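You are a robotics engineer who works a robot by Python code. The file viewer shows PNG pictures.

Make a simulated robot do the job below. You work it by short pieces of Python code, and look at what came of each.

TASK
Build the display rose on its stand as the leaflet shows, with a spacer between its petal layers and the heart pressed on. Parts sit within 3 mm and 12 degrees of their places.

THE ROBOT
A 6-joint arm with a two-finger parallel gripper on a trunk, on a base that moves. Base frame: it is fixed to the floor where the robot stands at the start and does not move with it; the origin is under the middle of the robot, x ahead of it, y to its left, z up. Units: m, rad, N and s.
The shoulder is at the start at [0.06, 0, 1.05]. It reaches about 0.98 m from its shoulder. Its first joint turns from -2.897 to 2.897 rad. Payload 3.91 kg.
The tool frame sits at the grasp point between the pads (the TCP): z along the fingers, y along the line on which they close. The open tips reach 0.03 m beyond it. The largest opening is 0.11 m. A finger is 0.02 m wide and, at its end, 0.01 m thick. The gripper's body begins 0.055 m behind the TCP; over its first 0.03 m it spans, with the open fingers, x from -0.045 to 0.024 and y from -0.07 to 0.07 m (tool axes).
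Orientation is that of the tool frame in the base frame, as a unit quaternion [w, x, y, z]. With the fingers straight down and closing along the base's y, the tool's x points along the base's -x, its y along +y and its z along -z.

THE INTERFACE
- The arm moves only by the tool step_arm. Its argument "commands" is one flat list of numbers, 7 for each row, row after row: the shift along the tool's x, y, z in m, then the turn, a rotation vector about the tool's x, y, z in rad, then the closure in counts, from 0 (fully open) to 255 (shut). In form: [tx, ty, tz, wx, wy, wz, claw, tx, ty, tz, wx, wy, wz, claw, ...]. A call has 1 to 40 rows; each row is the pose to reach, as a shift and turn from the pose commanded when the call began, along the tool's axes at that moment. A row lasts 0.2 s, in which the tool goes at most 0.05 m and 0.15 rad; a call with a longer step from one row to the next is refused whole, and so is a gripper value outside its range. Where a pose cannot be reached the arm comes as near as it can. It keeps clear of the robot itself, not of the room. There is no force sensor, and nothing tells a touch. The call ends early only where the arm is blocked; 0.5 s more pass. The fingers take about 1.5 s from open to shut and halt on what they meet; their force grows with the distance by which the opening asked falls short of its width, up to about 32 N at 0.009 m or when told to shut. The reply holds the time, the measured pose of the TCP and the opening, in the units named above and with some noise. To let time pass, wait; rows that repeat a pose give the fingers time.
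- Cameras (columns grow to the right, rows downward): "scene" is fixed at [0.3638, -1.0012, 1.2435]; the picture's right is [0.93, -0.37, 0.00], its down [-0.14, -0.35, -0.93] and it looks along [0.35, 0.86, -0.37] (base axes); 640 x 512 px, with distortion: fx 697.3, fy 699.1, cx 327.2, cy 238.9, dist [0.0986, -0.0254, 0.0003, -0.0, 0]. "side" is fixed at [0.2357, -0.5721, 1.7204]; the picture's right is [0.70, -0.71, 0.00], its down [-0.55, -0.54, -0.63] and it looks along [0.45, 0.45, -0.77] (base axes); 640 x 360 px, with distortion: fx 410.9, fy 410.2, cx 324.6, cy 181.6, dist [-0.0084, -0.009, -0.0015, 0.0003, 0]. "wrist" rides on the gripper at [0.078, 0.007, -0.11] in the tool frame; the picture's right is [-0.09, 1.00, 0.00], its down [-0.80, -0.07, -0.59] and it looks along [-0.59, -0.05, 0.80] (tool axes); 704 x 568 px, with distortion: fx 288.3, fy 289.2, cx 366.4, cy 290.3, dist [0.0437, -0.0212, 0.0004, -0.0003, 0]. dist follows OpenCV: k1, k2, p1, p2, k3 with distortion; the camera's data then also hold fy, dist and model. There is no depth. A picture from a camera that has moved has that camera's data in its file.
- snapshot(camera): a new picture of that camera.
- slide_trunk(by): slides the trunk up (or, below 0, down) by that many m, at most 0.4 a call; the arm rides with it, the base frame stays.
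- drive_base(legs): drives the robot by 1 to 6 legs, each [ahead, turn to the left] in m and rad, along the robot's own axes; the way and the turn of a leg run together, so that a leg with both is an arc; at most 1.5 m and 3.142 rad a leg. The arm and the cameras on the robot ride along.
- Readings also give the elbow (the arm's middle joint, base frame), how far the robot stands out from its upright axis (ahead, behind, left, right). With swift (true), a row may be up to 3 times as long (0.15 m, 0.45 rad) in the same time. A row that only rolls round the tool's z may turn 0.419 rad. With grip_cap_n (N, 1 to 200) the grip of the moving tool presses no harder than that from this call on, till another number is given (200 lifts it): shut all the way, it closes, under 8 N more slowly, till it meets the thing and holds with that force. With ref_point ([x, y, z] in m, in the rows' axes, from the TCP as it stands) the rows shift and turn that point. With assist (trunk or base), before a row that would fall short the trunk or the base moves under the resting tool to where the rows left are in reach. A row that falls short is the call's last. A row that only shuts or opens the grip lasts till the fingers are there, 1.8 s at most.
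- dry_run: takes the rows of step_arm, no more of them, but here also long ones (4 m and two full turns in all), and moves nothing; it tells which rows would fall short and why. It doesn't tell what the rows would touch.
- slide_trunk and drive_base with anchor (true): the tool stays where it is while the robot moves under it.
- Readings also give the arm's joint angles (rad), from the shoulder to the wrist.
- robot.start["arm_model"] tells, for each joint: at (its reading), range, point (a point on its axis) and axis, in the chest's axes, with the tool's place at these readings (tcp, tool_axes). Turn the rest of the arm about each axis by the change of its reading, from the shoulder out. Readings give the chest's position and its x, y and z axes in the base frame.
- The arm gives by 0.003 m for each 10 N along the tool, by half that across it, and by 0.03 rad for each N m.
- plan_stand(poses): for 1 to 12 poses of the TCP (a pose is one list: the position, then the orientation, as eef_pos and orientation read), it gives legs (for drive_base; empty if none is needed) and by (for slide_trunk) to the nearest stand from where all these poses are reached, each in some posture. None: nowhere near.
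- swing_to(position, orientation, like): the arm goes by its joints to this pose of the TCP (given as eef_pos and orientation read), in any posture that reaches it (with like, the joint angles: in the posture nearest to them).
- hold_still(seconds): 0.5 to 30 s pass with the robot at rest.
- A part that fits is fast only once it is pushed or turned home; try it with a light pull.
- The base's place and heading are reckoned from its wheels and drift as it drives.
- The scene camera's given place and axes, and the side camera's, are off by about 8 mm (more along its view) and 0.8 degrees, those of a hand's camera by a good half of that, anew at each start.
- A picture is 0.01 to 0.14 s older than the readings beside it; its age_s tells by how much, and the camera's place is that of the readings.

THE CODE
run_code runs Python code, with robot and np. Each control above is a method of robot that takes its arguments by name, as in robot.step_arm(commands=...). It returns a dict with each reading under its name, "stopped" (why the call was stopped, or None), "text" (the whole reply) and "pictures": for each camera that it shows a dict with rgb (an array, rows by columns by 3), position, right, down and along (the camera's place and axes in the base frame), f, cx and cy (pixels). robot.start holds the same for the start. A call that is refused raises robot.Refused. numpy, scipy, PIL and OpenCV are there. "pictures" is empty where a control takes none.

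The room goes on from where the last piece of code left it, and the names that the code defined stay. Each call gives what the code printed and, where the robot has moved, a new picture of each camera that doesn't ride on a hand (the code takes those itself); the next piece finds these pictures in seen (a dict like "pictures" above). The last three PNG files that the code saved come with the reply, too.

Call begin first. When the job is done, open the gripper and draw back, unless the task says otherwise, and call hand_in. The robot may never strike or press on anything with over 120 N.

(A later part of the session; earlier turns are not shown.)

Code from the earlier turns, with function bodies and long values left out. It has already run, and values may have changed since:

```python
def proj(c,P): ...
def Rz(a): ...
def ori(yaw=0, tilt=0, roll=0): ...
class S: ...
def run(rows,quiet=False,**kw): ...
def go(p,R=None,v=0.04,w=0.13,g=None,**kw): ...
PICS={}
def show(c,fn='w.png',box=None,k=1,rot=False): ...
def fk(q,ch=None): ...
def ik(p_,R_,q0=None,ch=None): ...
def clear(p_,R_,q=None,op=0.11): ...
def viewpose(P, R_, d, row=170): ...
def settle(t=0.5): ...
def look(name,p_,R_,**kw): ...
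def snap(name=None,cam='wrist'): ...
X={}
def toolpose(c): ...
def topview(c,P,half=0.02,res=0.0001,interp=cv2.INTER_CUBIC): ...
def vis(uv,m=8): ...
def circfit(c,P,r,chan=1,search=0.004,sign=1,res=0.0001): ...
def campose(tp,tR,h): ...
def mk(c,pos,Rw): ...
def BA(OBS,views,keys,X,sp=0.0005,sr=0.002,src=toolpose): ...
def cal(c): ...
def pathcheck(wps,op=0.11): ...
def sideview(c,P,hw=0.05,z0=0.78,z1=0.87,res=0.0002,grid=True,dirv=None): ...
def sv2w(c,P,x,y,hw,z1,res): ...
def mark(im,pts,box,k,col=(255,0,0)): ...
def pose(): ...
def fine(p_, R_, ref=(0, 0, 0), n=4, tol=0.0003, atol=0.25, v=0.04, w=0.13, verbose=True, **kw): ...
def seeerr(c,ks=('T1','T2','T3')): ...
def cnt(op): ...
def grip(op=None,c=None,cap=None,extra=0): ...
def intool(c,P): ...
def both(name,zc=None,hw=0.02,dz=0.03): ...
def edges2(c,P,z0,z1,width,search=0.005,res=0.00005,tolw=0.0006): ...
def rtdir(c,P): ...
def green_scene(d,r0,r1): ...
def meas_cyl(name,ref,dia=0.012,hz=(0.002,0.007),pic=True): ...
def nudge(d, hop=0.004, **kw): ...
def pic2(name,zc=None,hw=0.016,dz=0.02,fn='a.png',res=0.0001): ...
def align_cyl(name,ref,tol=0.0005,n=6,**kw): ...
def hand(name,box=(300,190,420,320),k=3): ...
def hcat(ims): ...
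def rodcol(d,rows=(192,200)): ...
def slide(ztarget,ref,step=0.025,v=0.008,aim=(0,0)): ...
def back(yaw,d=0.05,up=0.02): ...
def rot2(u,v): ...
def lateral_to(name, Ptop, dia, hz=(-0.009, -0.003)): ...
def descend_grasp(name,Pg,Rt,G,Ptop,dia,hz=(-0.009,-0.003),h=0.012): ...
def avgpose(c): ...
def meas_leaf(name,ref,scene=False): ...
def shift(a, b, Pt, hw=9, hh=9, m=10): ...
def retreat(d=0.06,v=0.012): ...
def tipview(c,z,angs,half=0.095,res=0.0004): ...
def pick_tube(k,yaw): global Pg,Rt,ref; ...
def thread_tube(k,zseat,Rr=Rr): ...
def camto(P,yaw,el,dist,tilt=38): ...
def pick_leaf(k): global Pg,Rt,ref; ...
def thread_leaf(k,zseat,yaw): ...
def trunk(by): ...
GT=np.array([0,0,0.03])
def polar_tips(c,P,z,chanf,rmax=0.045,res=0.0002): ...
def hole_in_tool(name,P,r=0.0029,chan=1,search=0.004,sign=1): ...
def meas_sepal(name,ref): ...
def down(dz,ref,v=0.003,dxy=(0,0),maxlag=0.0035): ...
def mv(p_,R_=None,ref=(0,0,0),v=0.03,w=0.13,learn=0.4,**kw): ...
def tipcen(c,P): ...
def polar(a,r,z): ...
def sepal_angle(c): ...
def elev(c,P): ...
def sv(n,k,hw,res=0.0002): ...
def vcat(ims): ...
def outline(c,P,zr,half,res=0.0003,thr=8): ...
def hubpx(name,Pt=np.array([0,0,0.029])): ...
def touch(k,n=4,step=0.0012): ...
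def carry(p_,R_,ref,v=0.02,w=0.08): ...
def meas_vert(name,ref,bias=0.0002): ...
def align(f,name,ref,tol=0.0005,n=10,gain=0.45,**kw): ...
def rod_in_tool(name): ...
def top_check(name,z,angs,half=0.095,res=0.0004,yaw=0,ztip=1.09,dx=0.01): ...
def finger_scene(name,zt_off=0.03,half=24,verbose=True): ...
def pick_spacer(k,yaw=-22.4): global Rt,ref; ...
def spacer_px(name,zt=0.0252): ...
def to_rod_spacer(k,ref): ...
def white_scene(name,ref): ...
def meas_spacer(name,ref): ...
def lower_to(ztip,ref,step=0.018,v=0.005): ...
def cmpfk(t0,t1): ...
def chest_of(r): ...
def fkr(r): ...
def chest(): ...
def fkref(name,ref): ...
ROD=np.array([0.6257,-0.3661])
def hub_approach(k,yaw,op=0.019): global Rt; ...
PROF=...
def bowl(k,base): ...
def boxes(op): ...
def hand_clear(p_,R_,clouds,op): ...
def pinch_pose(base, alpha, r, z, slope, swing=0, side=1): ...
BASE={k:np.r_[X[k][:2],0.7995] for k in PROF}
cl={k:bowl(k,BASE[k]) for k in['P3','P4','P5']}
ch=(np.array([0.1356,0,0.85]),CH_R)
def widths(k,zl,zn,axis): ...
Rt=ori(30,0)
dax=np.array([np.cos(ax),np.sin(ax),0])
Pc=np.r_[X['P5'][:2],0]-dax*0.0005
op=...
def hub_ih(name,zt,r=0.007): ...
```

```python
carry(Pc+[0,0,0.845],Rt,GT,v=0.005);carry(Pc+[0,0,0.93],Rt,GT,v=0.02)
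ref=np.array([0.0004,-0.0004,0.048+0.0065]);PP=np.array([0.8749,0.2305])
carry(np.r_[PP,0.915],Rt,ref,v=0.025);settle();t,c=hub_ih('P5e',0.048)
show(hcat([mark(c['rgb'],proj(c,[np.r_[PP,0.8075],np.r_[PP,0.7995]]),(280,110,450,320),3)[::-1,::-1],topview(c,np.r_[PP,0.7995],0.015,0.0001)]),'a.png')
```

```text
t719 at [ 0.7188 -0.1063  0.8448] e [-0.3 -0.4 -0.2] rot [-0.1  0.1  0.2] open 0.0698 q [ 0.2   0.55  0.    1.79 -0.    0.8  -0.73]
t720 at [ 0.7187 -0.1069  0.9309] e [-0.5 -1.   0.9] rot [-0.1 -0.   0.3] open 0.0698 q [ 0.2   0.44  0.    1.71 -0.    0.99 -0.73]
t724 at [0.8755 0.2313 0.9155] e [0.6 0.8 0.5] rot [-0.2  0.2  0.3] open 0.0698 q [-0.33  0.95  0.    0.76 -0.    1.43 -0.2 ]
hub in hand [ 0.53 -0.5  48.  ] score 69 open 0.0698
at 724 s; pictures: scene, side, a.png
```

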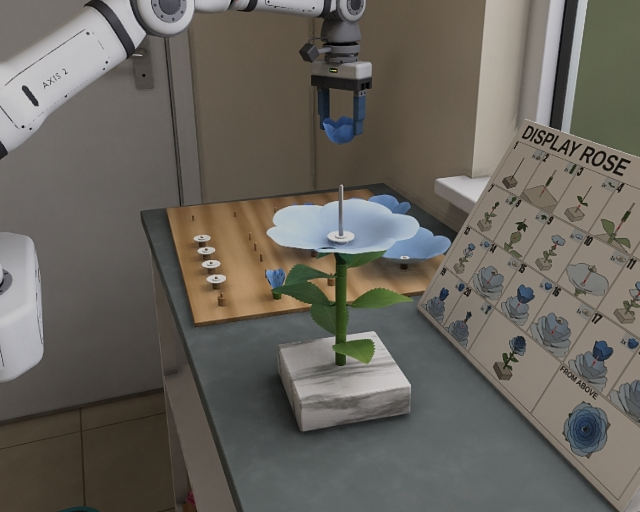

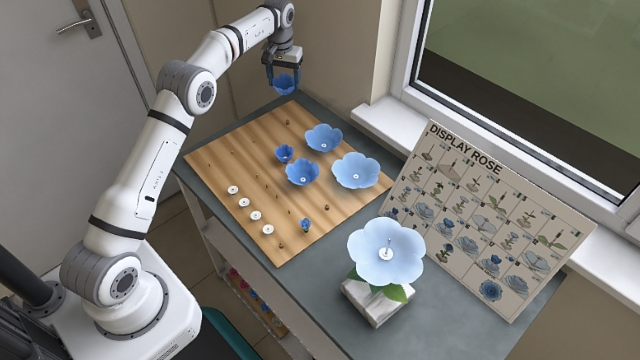

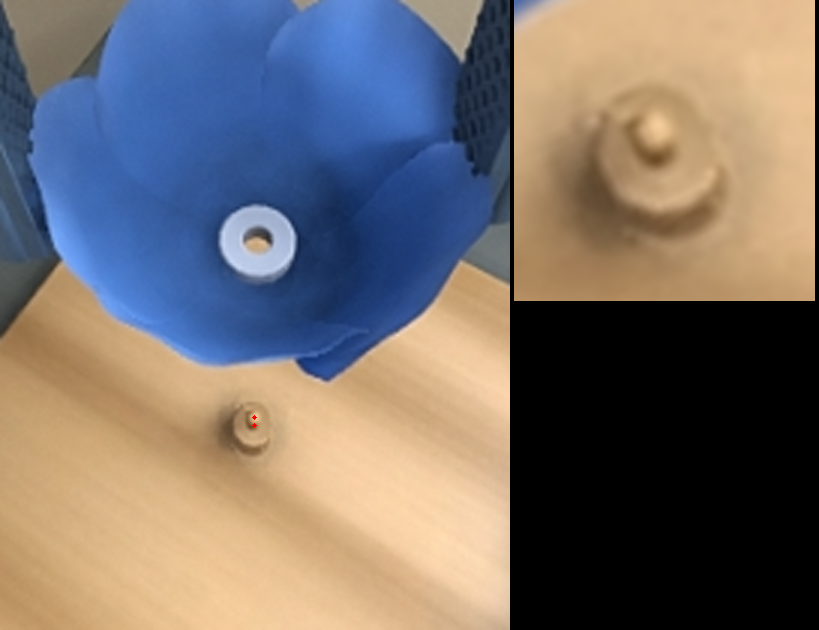

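```python
PP=np.array([0.8750,0.2309])
carry(np.r_[PP,0.84],Rt,ref,v=0.015);carry(np.r_[PP,0.811],Rt,ref,v=0.006);settle()
def meas_fk(name,ref,P=None):
    snap(name);e=fkref(name,ref)[:2]-(ROD if P is None else P);print('   e',(e*1e3).round(2));return e
ok=align(meas_fk,'P5f',ref,tol=0.0006,P=PP)
if ok:
    down((pose()[0]+pose()[1]@ref)[2]-0.8040,ref,v=0.002);settle();t,c=hub_ih('P5g',0.048)
    show(hcat([hand(n,(320,200,400,280),4) for n in['P5f','P5g']]),'a.png')
```

```text
t726 at [0.8752 0.2327 0.8406] e [0.2 1.8 0.6] rot [-0.1  0.1  0.4] open 0.0698 q [-0.33  0.99  0.    0.89 -0.    1.26 -0.2 ]
t728 at [0.8742 0.2309 0.811 ] e [-0.8 -0.   0. ] rot [-0.1  0.1  0.3] open 0.0698 q [-0.33  1.01  0.    0.93 -0.    1.2  -0.2 ]
   e [-1.19  0.06]
   e [-0.5   0.05]
t731 ref-rod [ 249.3  596.3 -228.4] z 0.8049 fk-cmd [-1.4 -0.3 -1.8] [-0.   0.1  0.3] open 0.0698
hub in hand [ 0.34 -0.38 48.  ] score 61 open 0.0698
at 731 s; pictures: scene, side, a.png
```

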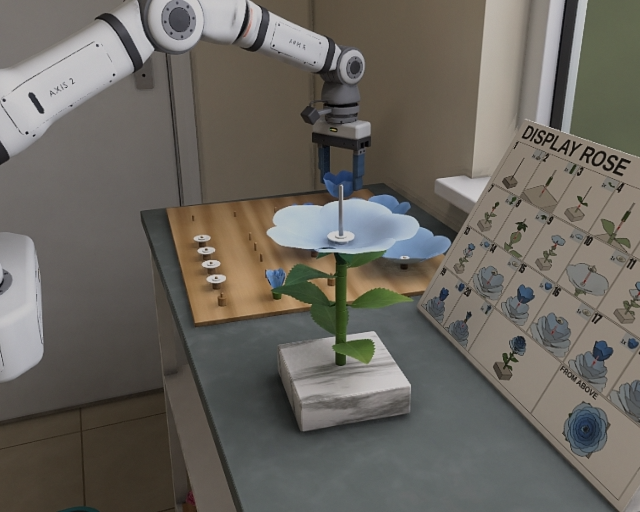

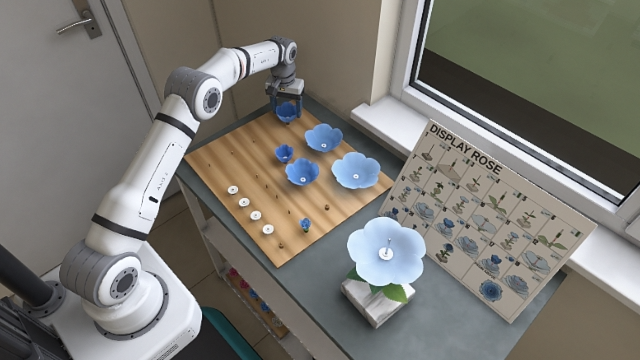

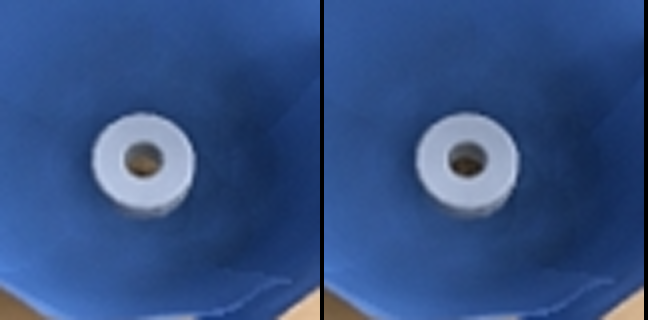

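```python
down((pose()[0]+pose()[1]@ref)[2]-0.8003,ref,v=0.002);settle();t,c=hub_ih('P5h',0.048)
grip(0.086,extra=1);settle();snap('P5i')
mv(np.r_[PP,0.93],Rt,GT,v=0.015);settle();c=cal(snap('P5j'))
OLD5=X['P5'].copy();X['P5']=np.r_[PP,0.806];BASE['P5']=np.r_[PP,0.7995]
show(hcat([hand('P5h',(320,200,400,280),4),hand('P5i',(320,200,400,280),4),outline(c,X['P5'],0.833,0.05,0.0003)]),'a.png')
cl['P5']=bowl('P5',BASE['P5']);cl['post5']=np.array([[*OLD5[:2],0.808]])
for sw in(0,8):
  for sl in(30,33):
    p_,R_=pinch_pose(BASE['P2'],192,0.056,0.0255,sl,sw);q,e=ik(p_,R_,[0.4,0.4,0,2,1.2,0.8,0],ch)
    print(sw,sl,'heading %.0f'%np.degrees(np.arctan2(R_[1,2],R_[0,2])),hand_clear(p_,R_,cl,0.018),q.round(2),round(e,4))
    Rm=Rz(-37.5)@R_
    for z in(1.06,0.977):
        pm=np.r_[ROD,z]+Rz(-37.5)@(p_-BASE['P2']);print('    rod',z,ik(pm,Rm,[0.8,0.2,0,1.8,0.8,0.6,0],ch)[0].round(2))
```

```text
t732 ref-rod [ 249.1  596.2 -231.9] z 0.8014 fk-cmd [-1.6 -0.4 -0.7] [-0.   0.1  0.3] open 0.0698
hub in hand [ 0.23 -0.39 48.  ] score 64 open 0.0698
grip 56 opening 0.0862
t736 at [0.8742 0.2296 0.9298] e [-0.8 -1.3 -0.2] rot [-0.   0.1  0.3] open 0.0862 q [-0.32  0.94  0.    0.81  0.    1.39 -0.2 ]
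notch mod72 [np.float64(10.0), np.float64(15.5), np.float64(17.0), np.float64(15.5), np.float64(10.0)] r [33, 34, 37, 38, 36] lobe phase 45.3 rmax 40.2 centre off [2.4 1.3]
0 30 heading 12 P3 112(tip) P4 42(cam) P5 283(cam) leaflet 108(tip) heart 9(body) rose 91(wrist) post5 28(fing) lowest 0.809 [ 0.35  0.35  0.    2.14  2.12  0.57 -0.93] 0.0
    rod 1.06 [ 0.92 -0.21  0.    2.01  0.89  0.53  0.5 ]
    rod 0.977 [ 0.92 -0.16  0.    2.19  1.31  0.42  0.03]
0 33 heading 12 P3 111(tip) P4 45(cam) P5 281(cam) leaflet 108(tip) heart 16(body) rose 91(wrist) post5 31(fing) lowest 0.809 [ 0.34  0.34  0.    2.12  2.01  0.51 -0.82] 0.0
    rod 1.06 [ 0.91 -0.2   0.    1.97  0.77  0.57  0.62]
    rod 0.977 [ 0.91 -0.16  0.    2.16  1.12  0.43  0.22]
8 30 heading 21 P3 113(tip) P4 59(cam) P5 293(tip) leaflet 107(tip) heart 13(body) rose 51(wrist) post5 30(fing) lowest 0.808 [ 0.41  0.39  0.    2.08  1.84  0.69 -0.72] 0.0
    rod 1.06 [ 1.   -0.17  0.    1.97  1.05  0.72  0.33]
    rod 0.977 [ 1.   -0.12  0.    2.15  1.32  0.63 -0.02]
8 33 heading 22 P3 112(tip) P4 62(cam) P5 292(tip) leaflet 108(tip) heart 19(body) rose 51(wrist) post5 32(fing) lowest 0.808 [ 0.4   0.38  0.    2.06  1.75  0.64 -0.62] 0.0
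    rod 1.06 [ 0.99 -0.16  0.    1.94  0.94  0.74  0.43]
    rod 0.977 [ 0.99 -0.11  0.    2.12  1.19  0.63  0.11]
at 736 s; pictures: scene, side, a.png
```

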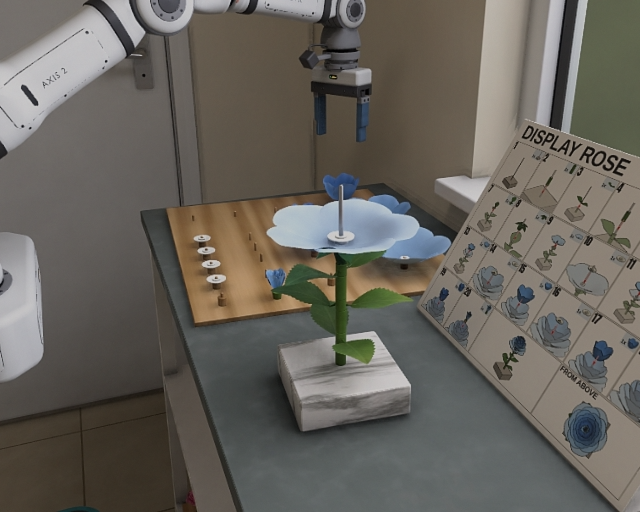

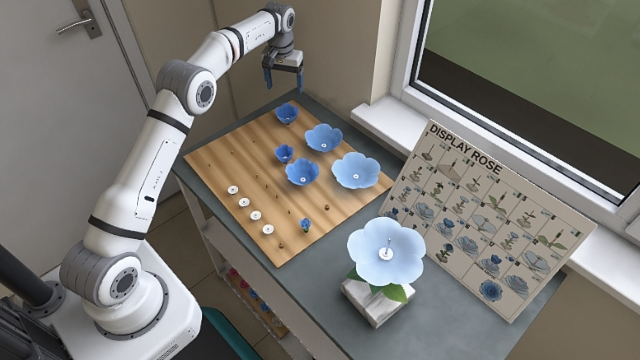

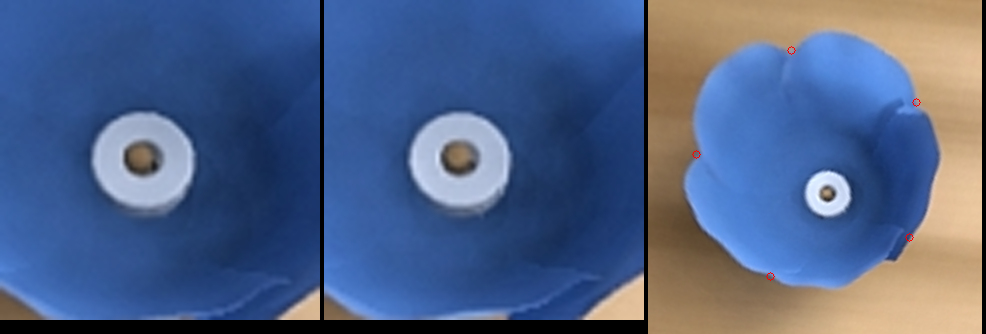

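```python
import inspect
mv((0.80,0.12,1.0),ori(10,0),GT,v=0.035)
mv((0.76,-0.02,1.0),ori(0,0),GT,v=0.035);settle()
c=snap('ov1');show(c,'w.png',rot=True)
```

```text
t738 at [0.7999 0.1181 0.9986] e [-0.1 -1.9 -1.4] rot [ 0.3  0.  -0.1] open 0.0862 q [-0.19  0.58  0.    1.28  0.    1.28  0.02]
t739 at [ 0.7608 -0.0192  0.9998] e [ 0.8  0.8 -0.2] rot [0.3 0.1 0. ] open 0.0862 q [ 0.04  0.45  0.    1.49  0.    1.2  -0.04]
at 740 s; pictures: scene, side, w.png
```

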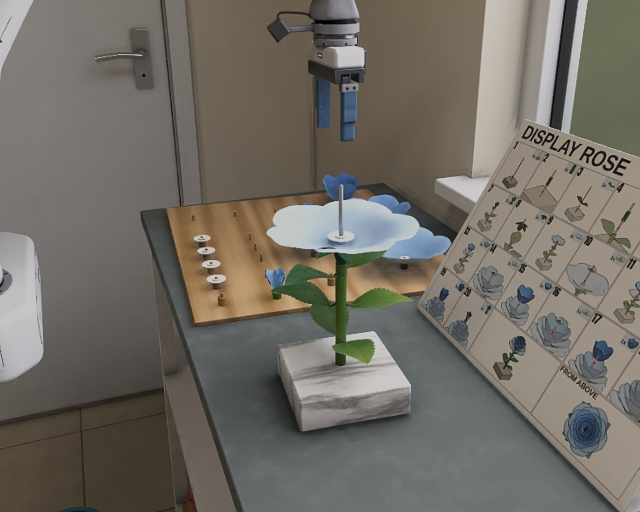

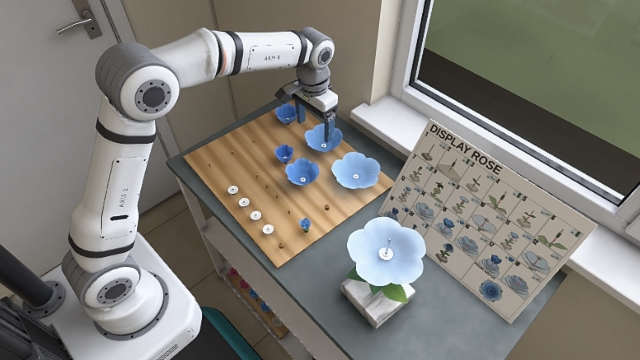

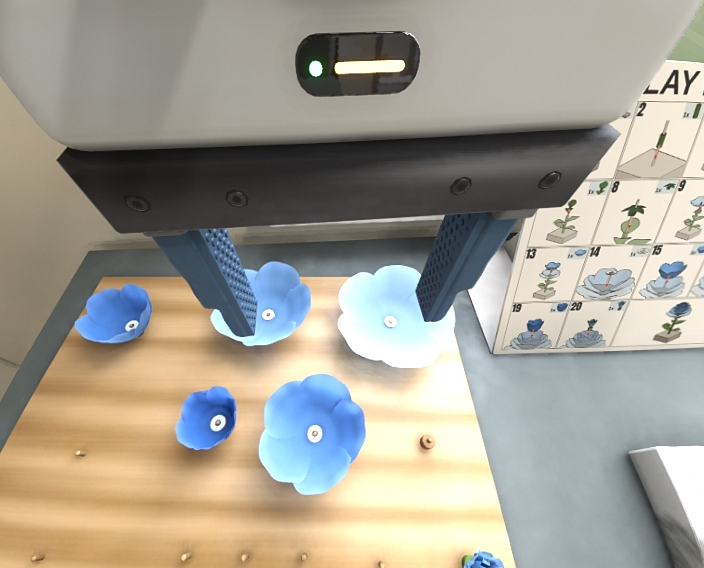

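```python
trunk(-0.14)
print(S.last['trunk travel left (down, up)'],S.last['joint angles'],S.last['elbow'],S.last['stands out'])
pp,Rp=pinch_pose(BASE['P2'],192,0.056,0.0255,32,8)
print(pp,Rp.round(3))
cl2={k:v for k,v in cl.items() if k not in('P5',)}
for d in (0,0.03,0.05):
    print(d,hand_clear(pp-Rp[:,2]*d,Rp,cl2,0.02))
pre=pp-Rp[:,2]*0.05
pathcheck([(pre+[0,0,0.10],Rp),(pre,Rp),(pp,Rp)],0.02)
```

```text
None [0.135, -0.0003, 0.8526] [0.7599, -0.018, 1.0286]
[-0.275, 0.335] [0.035, 0.414, 0.0, 1.176, 0.003, 1.553, -0.035] [0.392, -0.0065, 1.2022] [0.671, 0.26, 0.263, 0.263]
[ 0.7719 -0.1135  0.8407] [[-0.321  0.518  0.793]
 [ 0.944  0.11   0.311]
 [ 0.074  0.848 -0.525]]
0 P3 112(tip) P4 61(cam) leaflet 108(tip) heart 17(body) rose 51(wrist) post5 31(fing) lowest 0.807
0.03 P3 132(tip) P4 67(tip) leaflet 113(tip) heart 17(body) rose 51(wrist) post5 31(fing) lowest 0.823
0.05 P3 147(tip) P4 69(tip) leaflet 120(tip) heart 18(body) rose 51(wrist) post5 36(fing) lowest 0.834
max joint step 0.13 rod 0.122 leaflet 0.105 lowest 0.803 q [ 0.41  0.38  0.    2.06  1.78  0.66 -0.65]
at 743 s; pictures: scene, side
```

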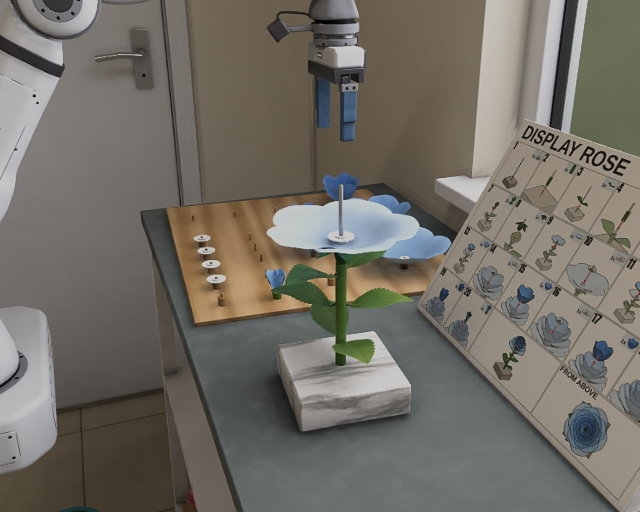

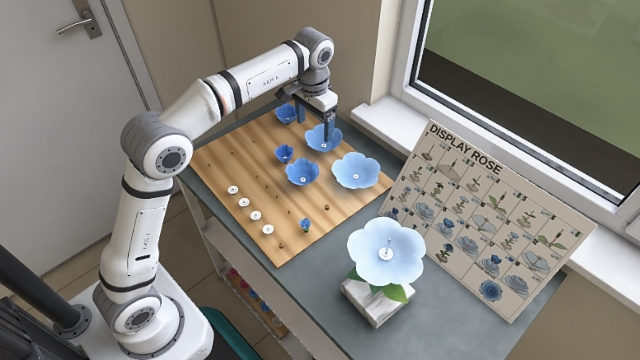

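```python
for i in range(4):
    r=settle();print(r['time'],r['chest position'],r['eef_pos'],pose()[0].round(4),r['trunk travel left (down, up)'])
print(S.p,S.off)
```

```text
743.4 [0.135, -0.0003, 0.8526] [0.7599, -0.018, 1.0285] [ 0.761  -0.0185  1.0267] [-0.275, 0.335]
743.9 [0.135, -0.0003, 0.8526] [0.7599, -0.018, 1.0285] [ 0.761  -0.0185  1.0267] [-0.275, 0.335]
744.4 [0.135, -0.0003, 0.8526] [0.7599, -0.018, 1.0285] [ 0.761  -0.0185  1.0267] [-0.275, 0.335]
744.9 [0.135, -0.0003, 0.8526] [0.7599, -0.018, 1.0284] [ 0.761  -0.0185  1.0267] [-0.275, 0.335]
[ 0.7624 -0.018   1.0284] [-0.0013 -0.0006 -0.0017]
at 745 s; pictures: scene, side
```

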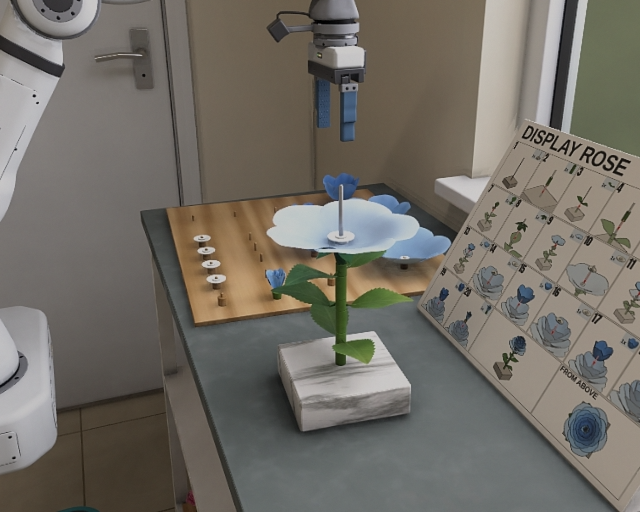

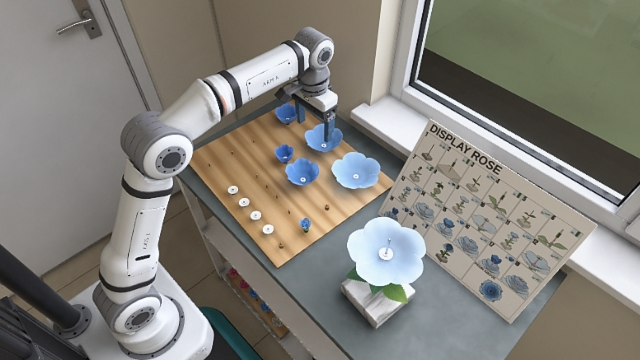

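```python
grip(0.022,cap=20)
mv(pre+[0,0,0.13],Rp,v=0.03,w=0.12,learn=0);settle()
print(S.last['chest position'],S.last['eef_pos'],pose()[0].round(4),S.last['trunk travel left (down, up)'])
c=snap('p2a');show(c,'w.png')
```

```text
grip 204 opening 0.0211
t751 at [ 0.7319 -0.1283  0.9993] e [-0.4  0.7  2.3] rot [-0.2 -0.1  0.2] open 0.0211 q [ 0.48  0.09  0.    1.96  1.26  0.74 -0.05]
[0.1349, -0.0003, 0.8526] [0.7326, -0.1276, 1.0016] [ 0.7319 -0.1283  0.9993] [-0.275, 0.335]
at 752 s; pictures: scene, side, w.png
```

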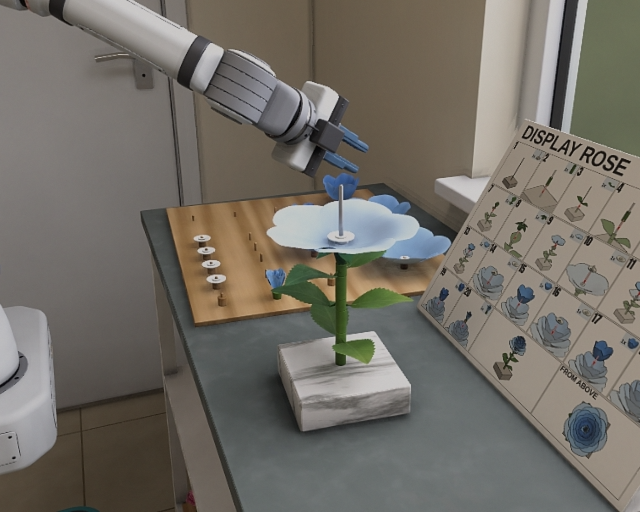

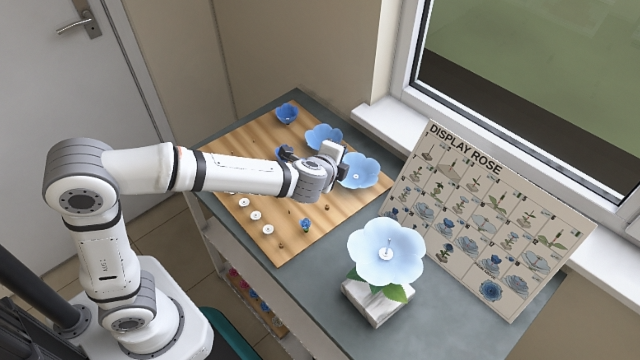

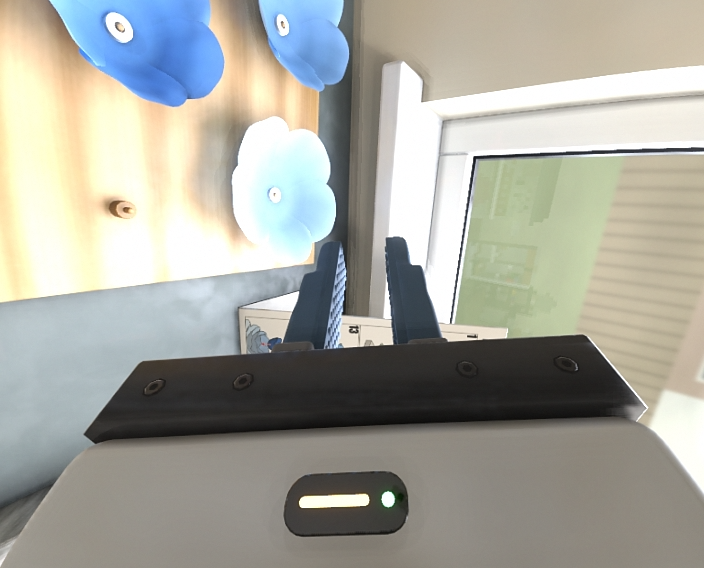

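```python
_chest_old=chest_of
def chest_of(r):
    p_,R_=_chest_old(r)
    if r['time']>741: p_=p_.copy();p_[2]=r['chest position'][2]
    return p_,R_
S.off[:]=0;S.off=pose()[0]-S.p;print(S.off)
c=cal('p2a');print(circfit(c,X['P2'],0.007,chan=0,sign=-1,res=0.0001),circfit(c,X['P4'],0.007,chan=0,sign=-1,res=0.0001))
mv(pre+[0,0,0.06],Rp,v=0.02);mv(pre+[0,0,0.02],Rp,v=0.012);settle()
c=cal(snap('p2b'));print(circfit(c,X['P2'],0.007,chan=0,sign=-1,res=0.0001))
show(np.rot90(c['rgb'],1),'w.png')
s_=snap('p2b_s','scene');show(s_,'a.png',box=(200,150,480,330),k=3)
```

```text
[-0.0018  0.0002  0.0033]
(array([ 0.8503, -0.0921,  0.806 ]), 24.5534725189209) (array([0.7352, 0.0092, 0.806 ]), 67.39567565917969)
t753 at [ 0.7326 -0.1282  0.9251] e [ 0.2  0.8 -1.8] rot [-0.2 -0.   0.3] open 0.0211 q [ 0.48  0.19  0.    2.07  1.49  0.7  -0.36]
t754 at [ 0.7329 -0.1299  0.8862] e [ 0.6 -0.9 -0.8] rot [-0.  -0.   0.1] open 0.0211 q [ 0.48  0.25  0.    2.11  1.62  0.7  -0.52]
(array([ 0.8482, -0.093 ,  0.806 ]), 25.949623107910156)
at 755 s; pictures: scene, side, w.png, a.png
```

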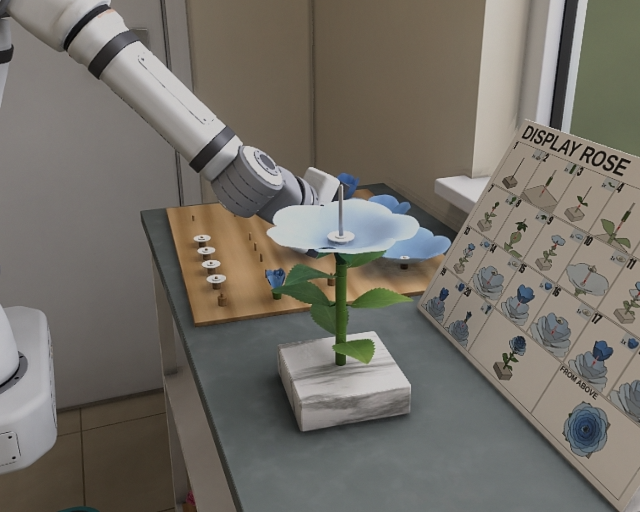

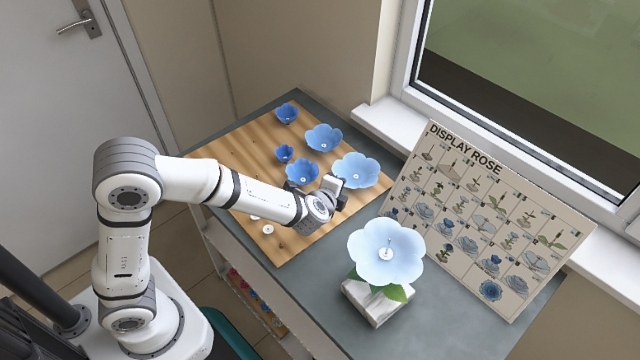

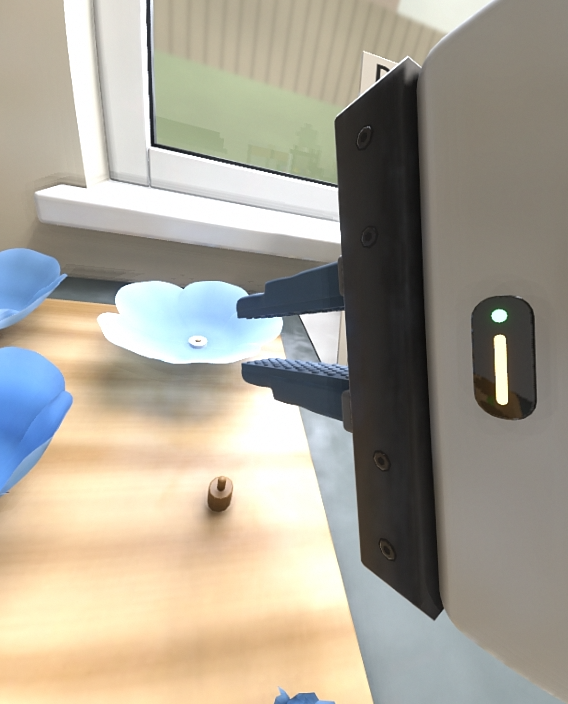

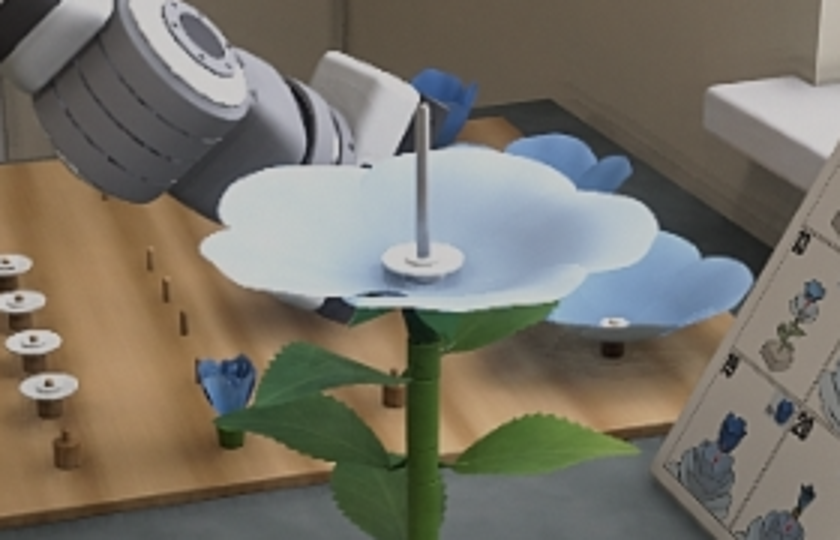

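```python
mv(pre,Rp,v=0.008);mv(pp-Rp[:,2]*0.025,Rp,v=0.008);settle()
c=cal(snap('p2c'));print(circfit(c,X['P2'],0.007,chan=0,sign=-1,res=0.0001))
def wall_pts(k,alpha):
    pr=np.array(PROF[k],float)/1000;a=np.radians(alpha)
    return BASE[k]+np.c_[pr[:,0]*np.cos(a),pr[:,0]*np.sin(a),pr[:,1]]
box=(280,120,460,340)
im=mark(c['rgb'],proj(c,wall_pts('P2',192)),box,4)
show(np.rot90(im,1),'w.png');print((np.array([intool(c,p) for p in wall_pts('P2',192)])*1e3).round(1))
```

```text
t756 at [ 0.7331 -0.1288  0.8655] e [ 0.7  0.2 -1.5] rot [-0.1  0.   0.3] open 0.0211 q [ 0.48  0.29  0.    2.13  1.68  0.7  -0.6 ]
t757 at [ 0.7532 -0.1206  0.8549] e [1.1 0.7 1.1] rot [-0.3 -0.1  0.3] open 0.0211 q [ 0.44  0.33  0.    2.1   1.73  0.68 -0.63]
(array([ 0.8508, -0.0921,  0.806 ]), 30.18592643737793)
[[ -9.1   6.5 114.9]
 [ -6.4  -0.3  95.7]
 [ -4.7  -0.9  84.5]
 [ -3.1  -1.6  73.2]
 [ -1.5  -2.2  61.9]
 [  0.1  -2.4  50.3]
 [  2.2  -3.3  35.8]]
at 758 s; pictures: scene, side, w.png
```

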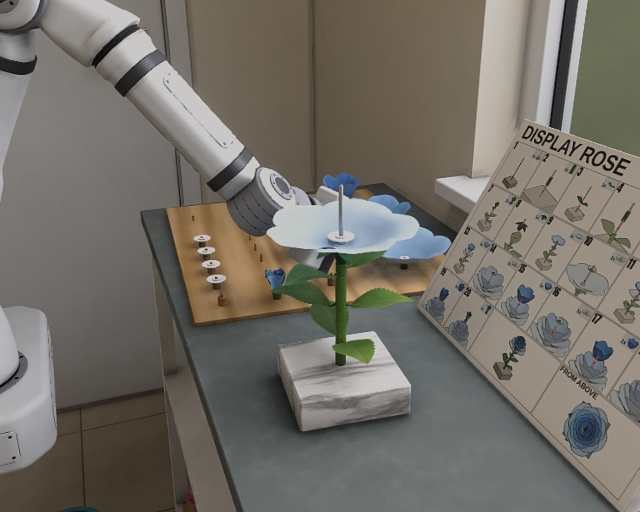

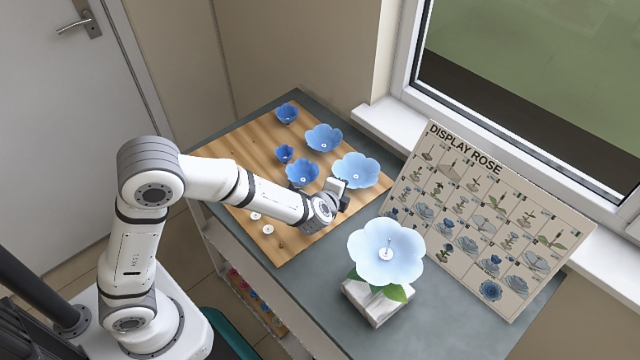

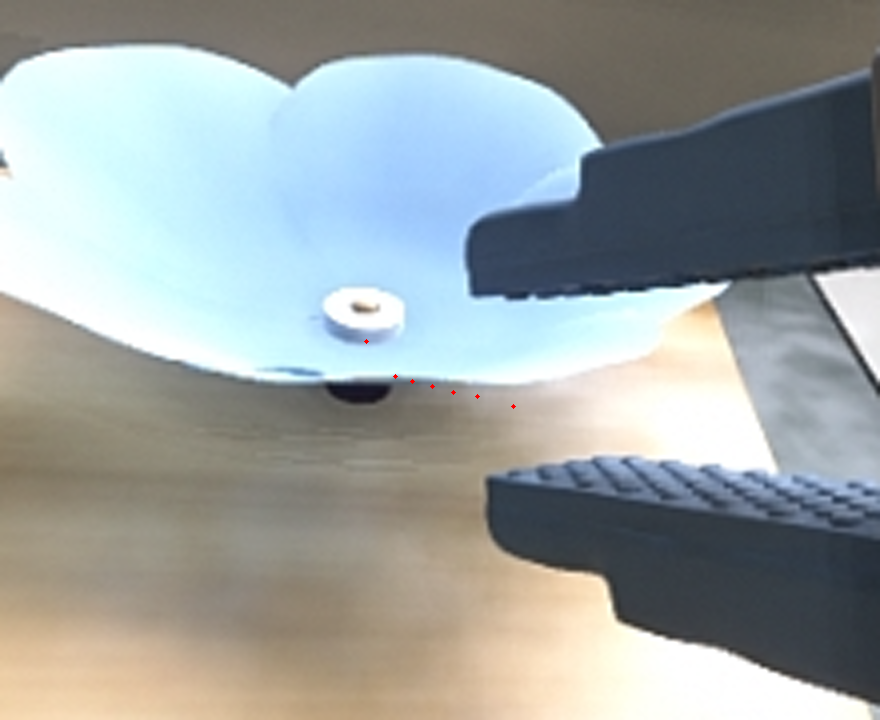

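```python
mv(pp,Rp,v=0.006);settle()
c=cal(snap('p2d'));print(circfit(c,X['P2'],0.007,chan=0,sign=-1,res=0.0001))
box=(270,130,470,360)
im=mark(c['rgb'],proj(c,wall_pts('P2',192)),box,4)
show(np.rot90(im,1),'w.png');print((np.array([intool(c,p) for p in wall_pts('P2',192)])*1e3).round(1))
```

```text
t759 at [ 0.7721 -0.1141  0.8407] e [ 0.1 -0.6 -0. ] rot [-0.2 -0.   0.2] open 0.0211 q [ 0.41  0.39  0.    2.06  1.78  0.66 -0.66]
(array([ 0.8514, -0.0918,  0.806 ]), 28.88604164123535)
[[-7.9  7.9 90.5]
 [-5.2  1.2 71.3]
 [-3.6  0.5 60. ]
 [-2.  -0.1 48.8]
 [-0.4 -0.7 37.5]
 [ 1.3 -0.9 25.9]
 [ 3.3 -1.9 11.3]]
at 760 s; pictures: scene, side, w.png
```

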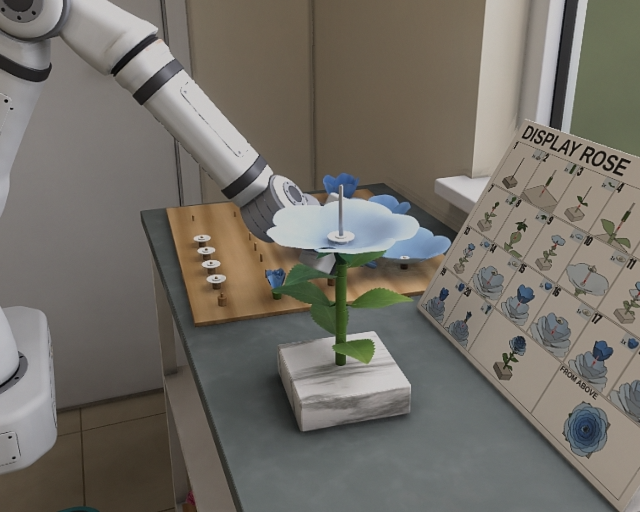

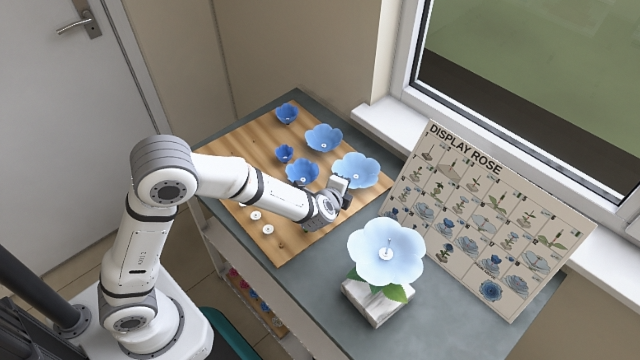

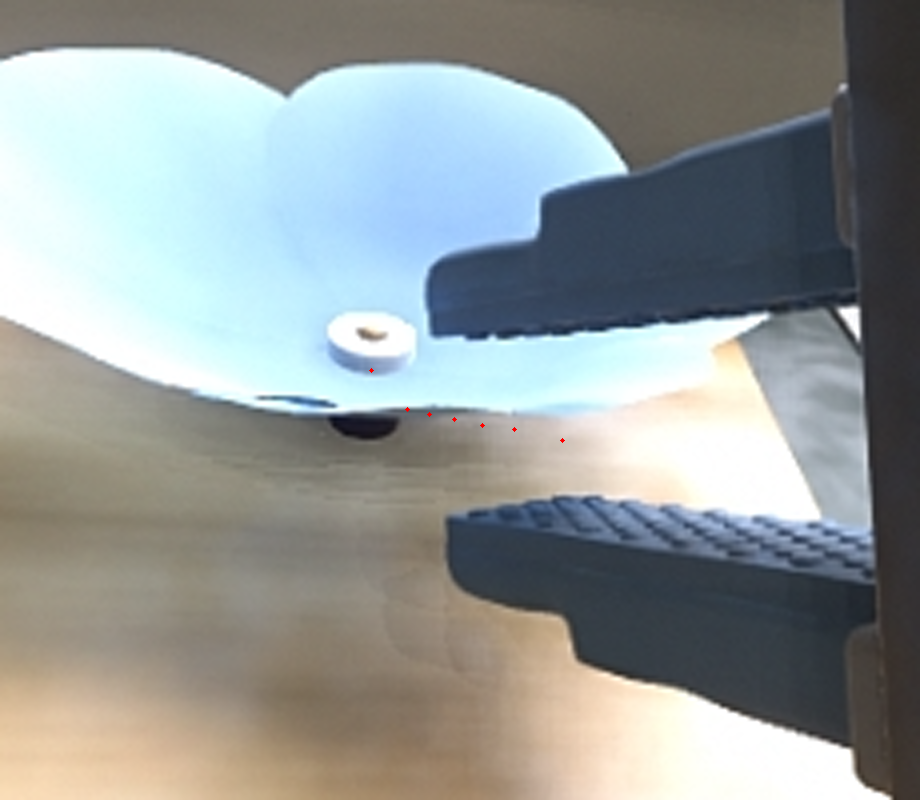

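```python
mv(pp+Rp[:,1]*0.001,Rp,v=0.004,learn=0);settle()
ims=[]
def hubrep(n,k='P2'):
    c=cal(snap(n));Q,s_=circfit(c,X[k],0.007,chan=0,sign=-1,res=0.0001,search=0.006);print(n,'hub',((Q-X[k])*1e3).round(1),'%.0f'%s_,'tcp',c['tp'].round(4),'open',S.last['opening']);return c
c=hubrep('p2e0');ims.append(np.rot90(mark(c['rgb'],[(0,0)],(310,110,430,360),2),1))
for i,op in enumerate((0.011,0.006)):
    grip(op,cap=12,extra=1);c=hubrep('p2e%d'%(i+1));ims.append(np.rot90(mark(c['rgb'],[(0,0)],(310,110,430,360),2),1))
show(vcat(ims),'w.png',k=1.6)
```

```text
t760 at [ 0.7719 -0.114   0.8417] e [-0.5 -0.6  0.1] rot [-0.1 -0.1  0.2] open 0.0211 q [ 0.41  0.38  0.    2.06  1.78  0.66 -0.66]
p2e0 hub [-0.4  0.2  0. ] 27 tcp [ 0.7719 -0.114   0.8417] open 0.0211
grip 230 opening 0.0126
p2e1 hub [-1.9 -3.3  0. ] 25 tcp [ 0.7724 -0.1145  0.841 ] open 0.0126
grip 241 opening 0.0063
p2e2 hub [-1.9  0.   0. ] 27 tcp [ 0.7716 -0.114   0.8412] open 0.0063
at 764 s; pictures: scene, side, w.png
```

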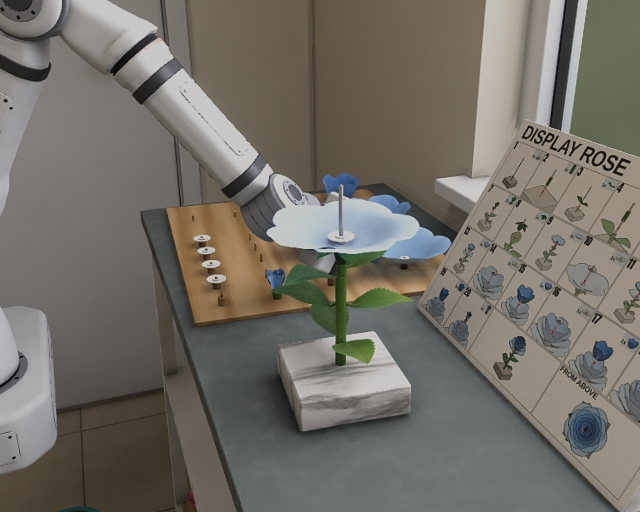

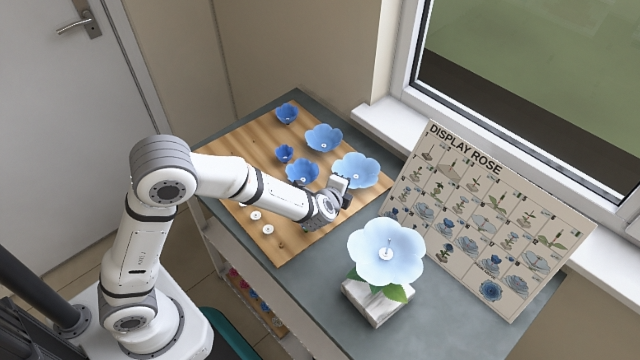

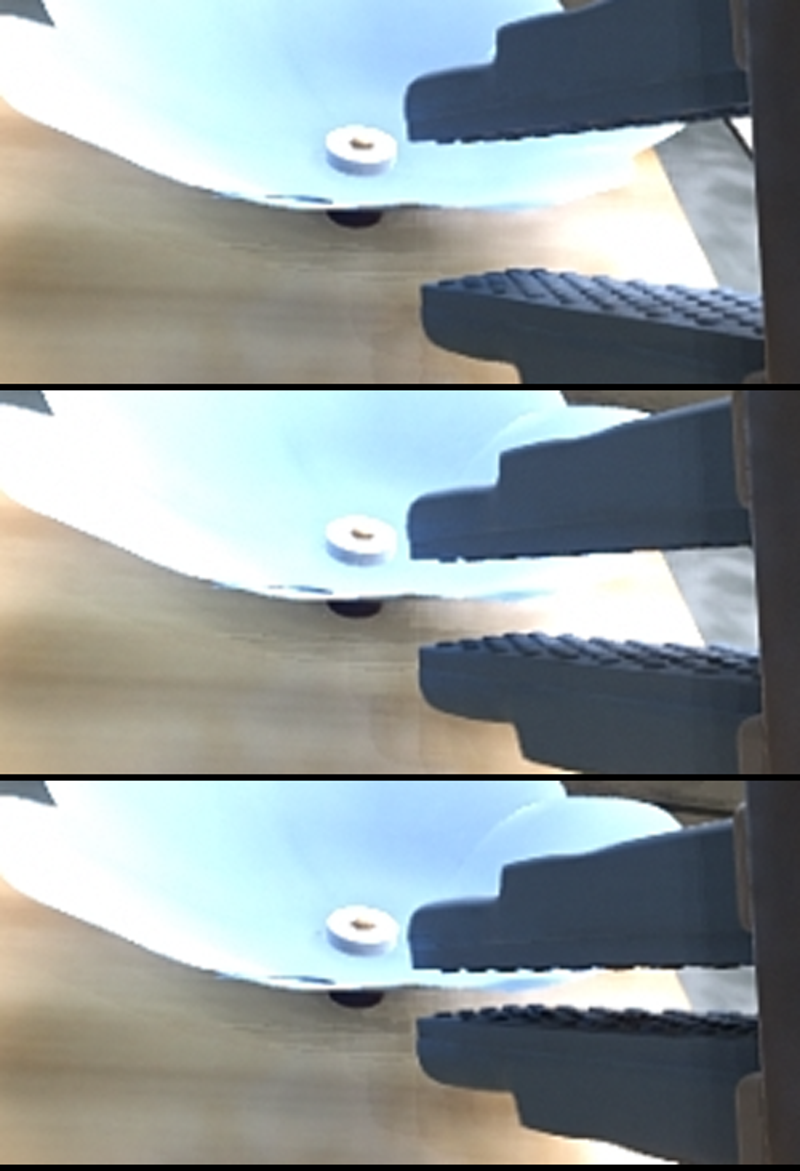

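```python
grip(c=255,cap=15,extra=2);settle();c=hubrep('p2e3')
show(vcat([np.rot90(mark(PICS[n]['rgb'],[(0,0)],(290,90,430,360),3),1) for n in('p2e2','p2e3')]),'w.png')
print(shift('p2e2','p2e3',intool(cal('p2e2'),X['P2']),7,7,6))
```

```text
grip 255 opening 0.0026
p2e3 hub [ 1.  -0.4  0. ] 27 tcp [ 0.7722 -0.1143  0.8419] open 0.0026
(array([0.75, 0.  ]), 0.94)
at 765 s; pictures: scene, side, w.png
```

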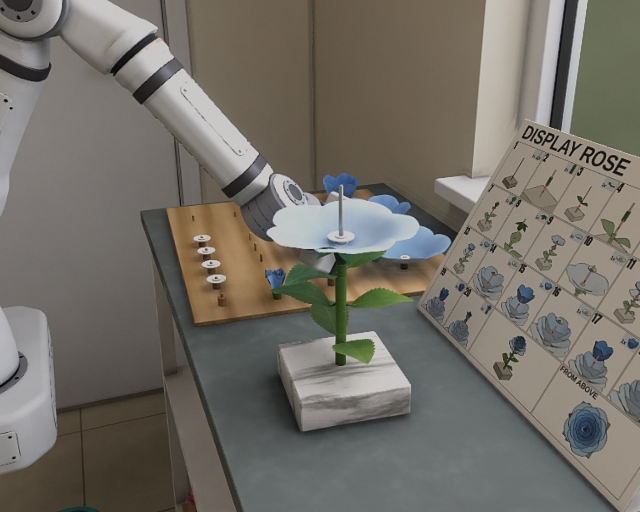

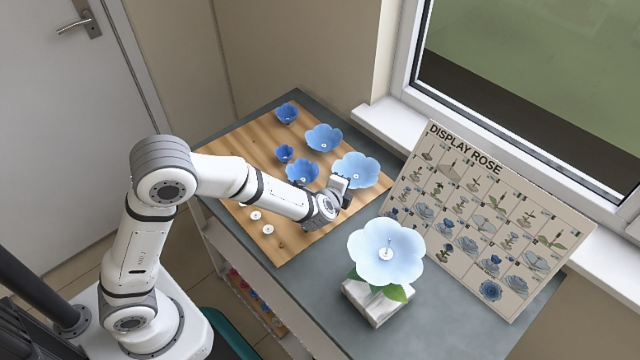

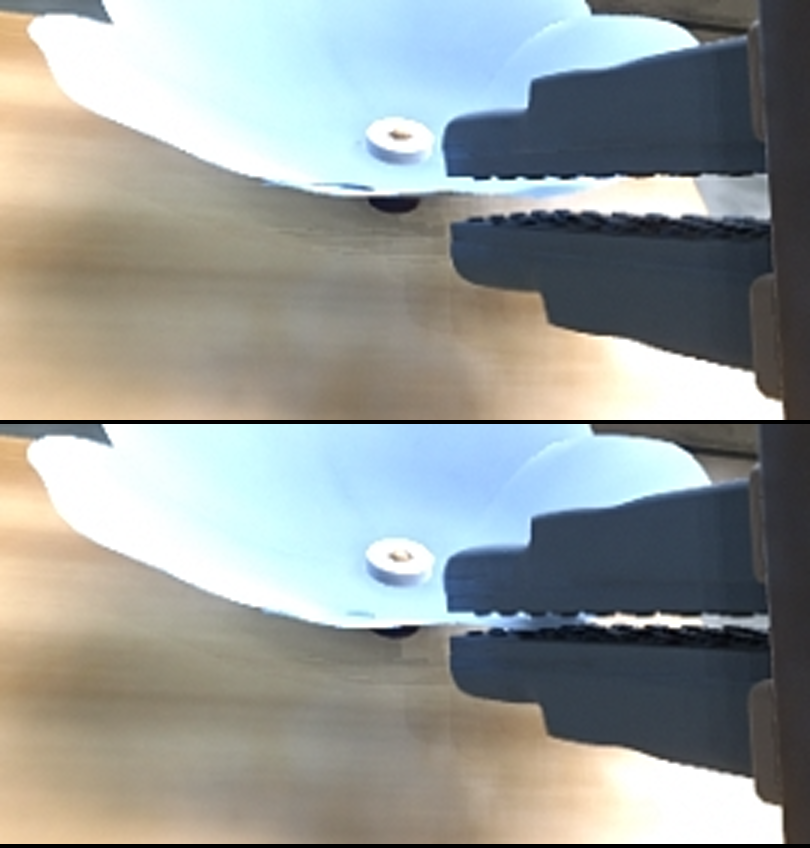

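```python
hubT=intool(cal('p2e2'),X['P2']);print(hubT*1e3)
down(-0.0045,hubT,v=0.002);settle();c=hubrep('p2f')
print(shift('p2e3','p2f',hubT,7,7,8))
show(vcat([np.rot90(mark(PICS[n]['rgb'],[(0,0)],(290,90,470,360),3),1) for n in('p2e3','p2f')]),'w.png')
```

```text
[-7.7874 13.6957 87.6074]
t766 ref-rod [ 225.4  273.  -223. ] z 0.8103 fk-cmd [-0.9 -1.   1.5] [-0.3  0.2  0.1] open 0.0026
p2f hub [ 1.5 -4.3  0. ] 22 tcp [ 0.7723 -0.1144  0.8459] open 0.0026
(array([0., 0.]), 0.8)
at 767 s; pictures: scene, side, w.png
```

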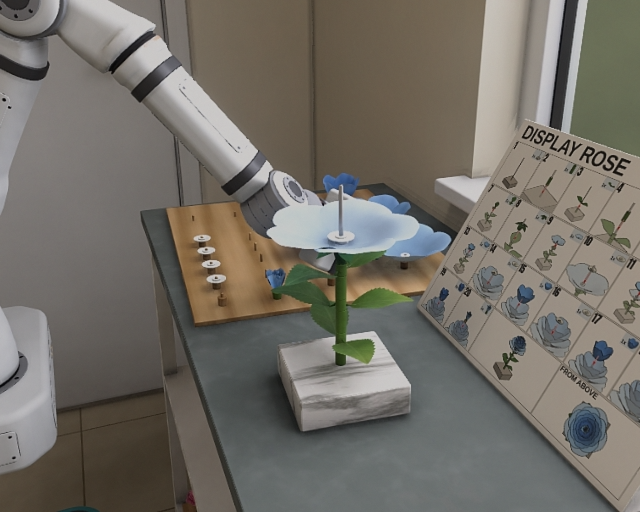

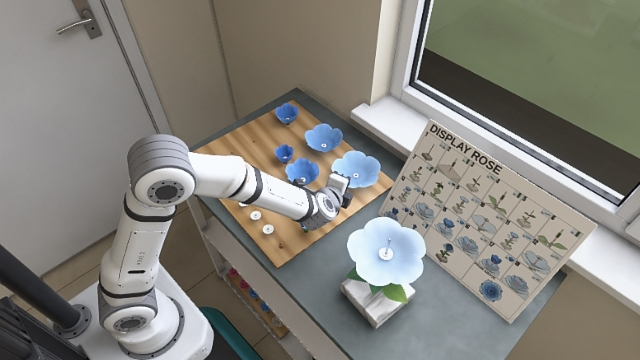

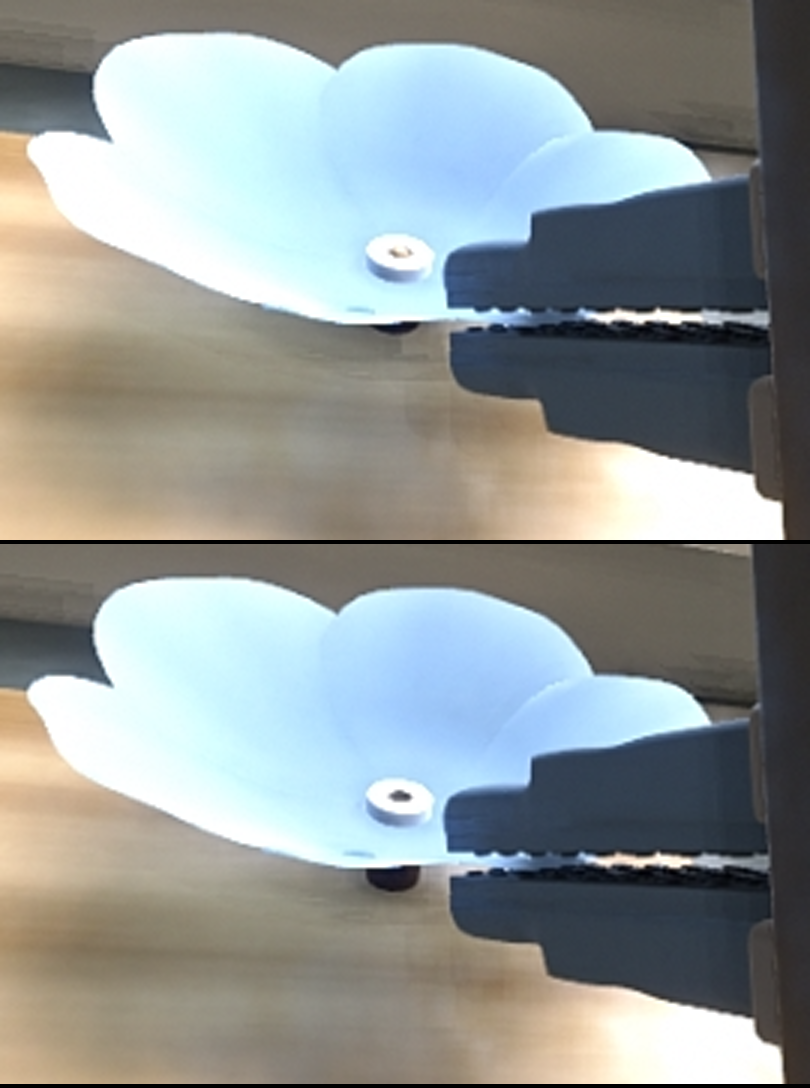

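```python
down(-0.012,hubT,v=0.003);settle();snap('p2g');print(shift('p2f','p2g',hubT,7,7,8))
Ph=pose()[0]+pose()[1]@hubT
carry((0.84,-0.0925,0.88),Rp,hubT,v=0.012);settle();snap('p2h');print(shift('p2f','p2h',hubT,7,7,8))
show(vcat([np.rot90(mark(PICS[n]['rgb'],[(0,0)],(290,90,470,360),3),1) for n in('p2g','p2h')]),'w.png')
```

```text
t768 ref-rod [ 224.3  273.6 -211.8] z 0.8214 fk-cmd [-2.  -0.5  0.6] [-0.   0.2  0.2] open 0.0026
(array([0., 0.]), 1.0)
t770 at [ 0.8387 -0.0932  0.8803] e [-1.3 -0.7  0.3] rot [-0.2  0.   0.2] open 0.0026 q [ 0.42  0.24  0.    2.03  1.54  0.65 -0.37]
(array([0., 0.]), 0.98)
at 771 s; pictures: scene, side, w.png
```

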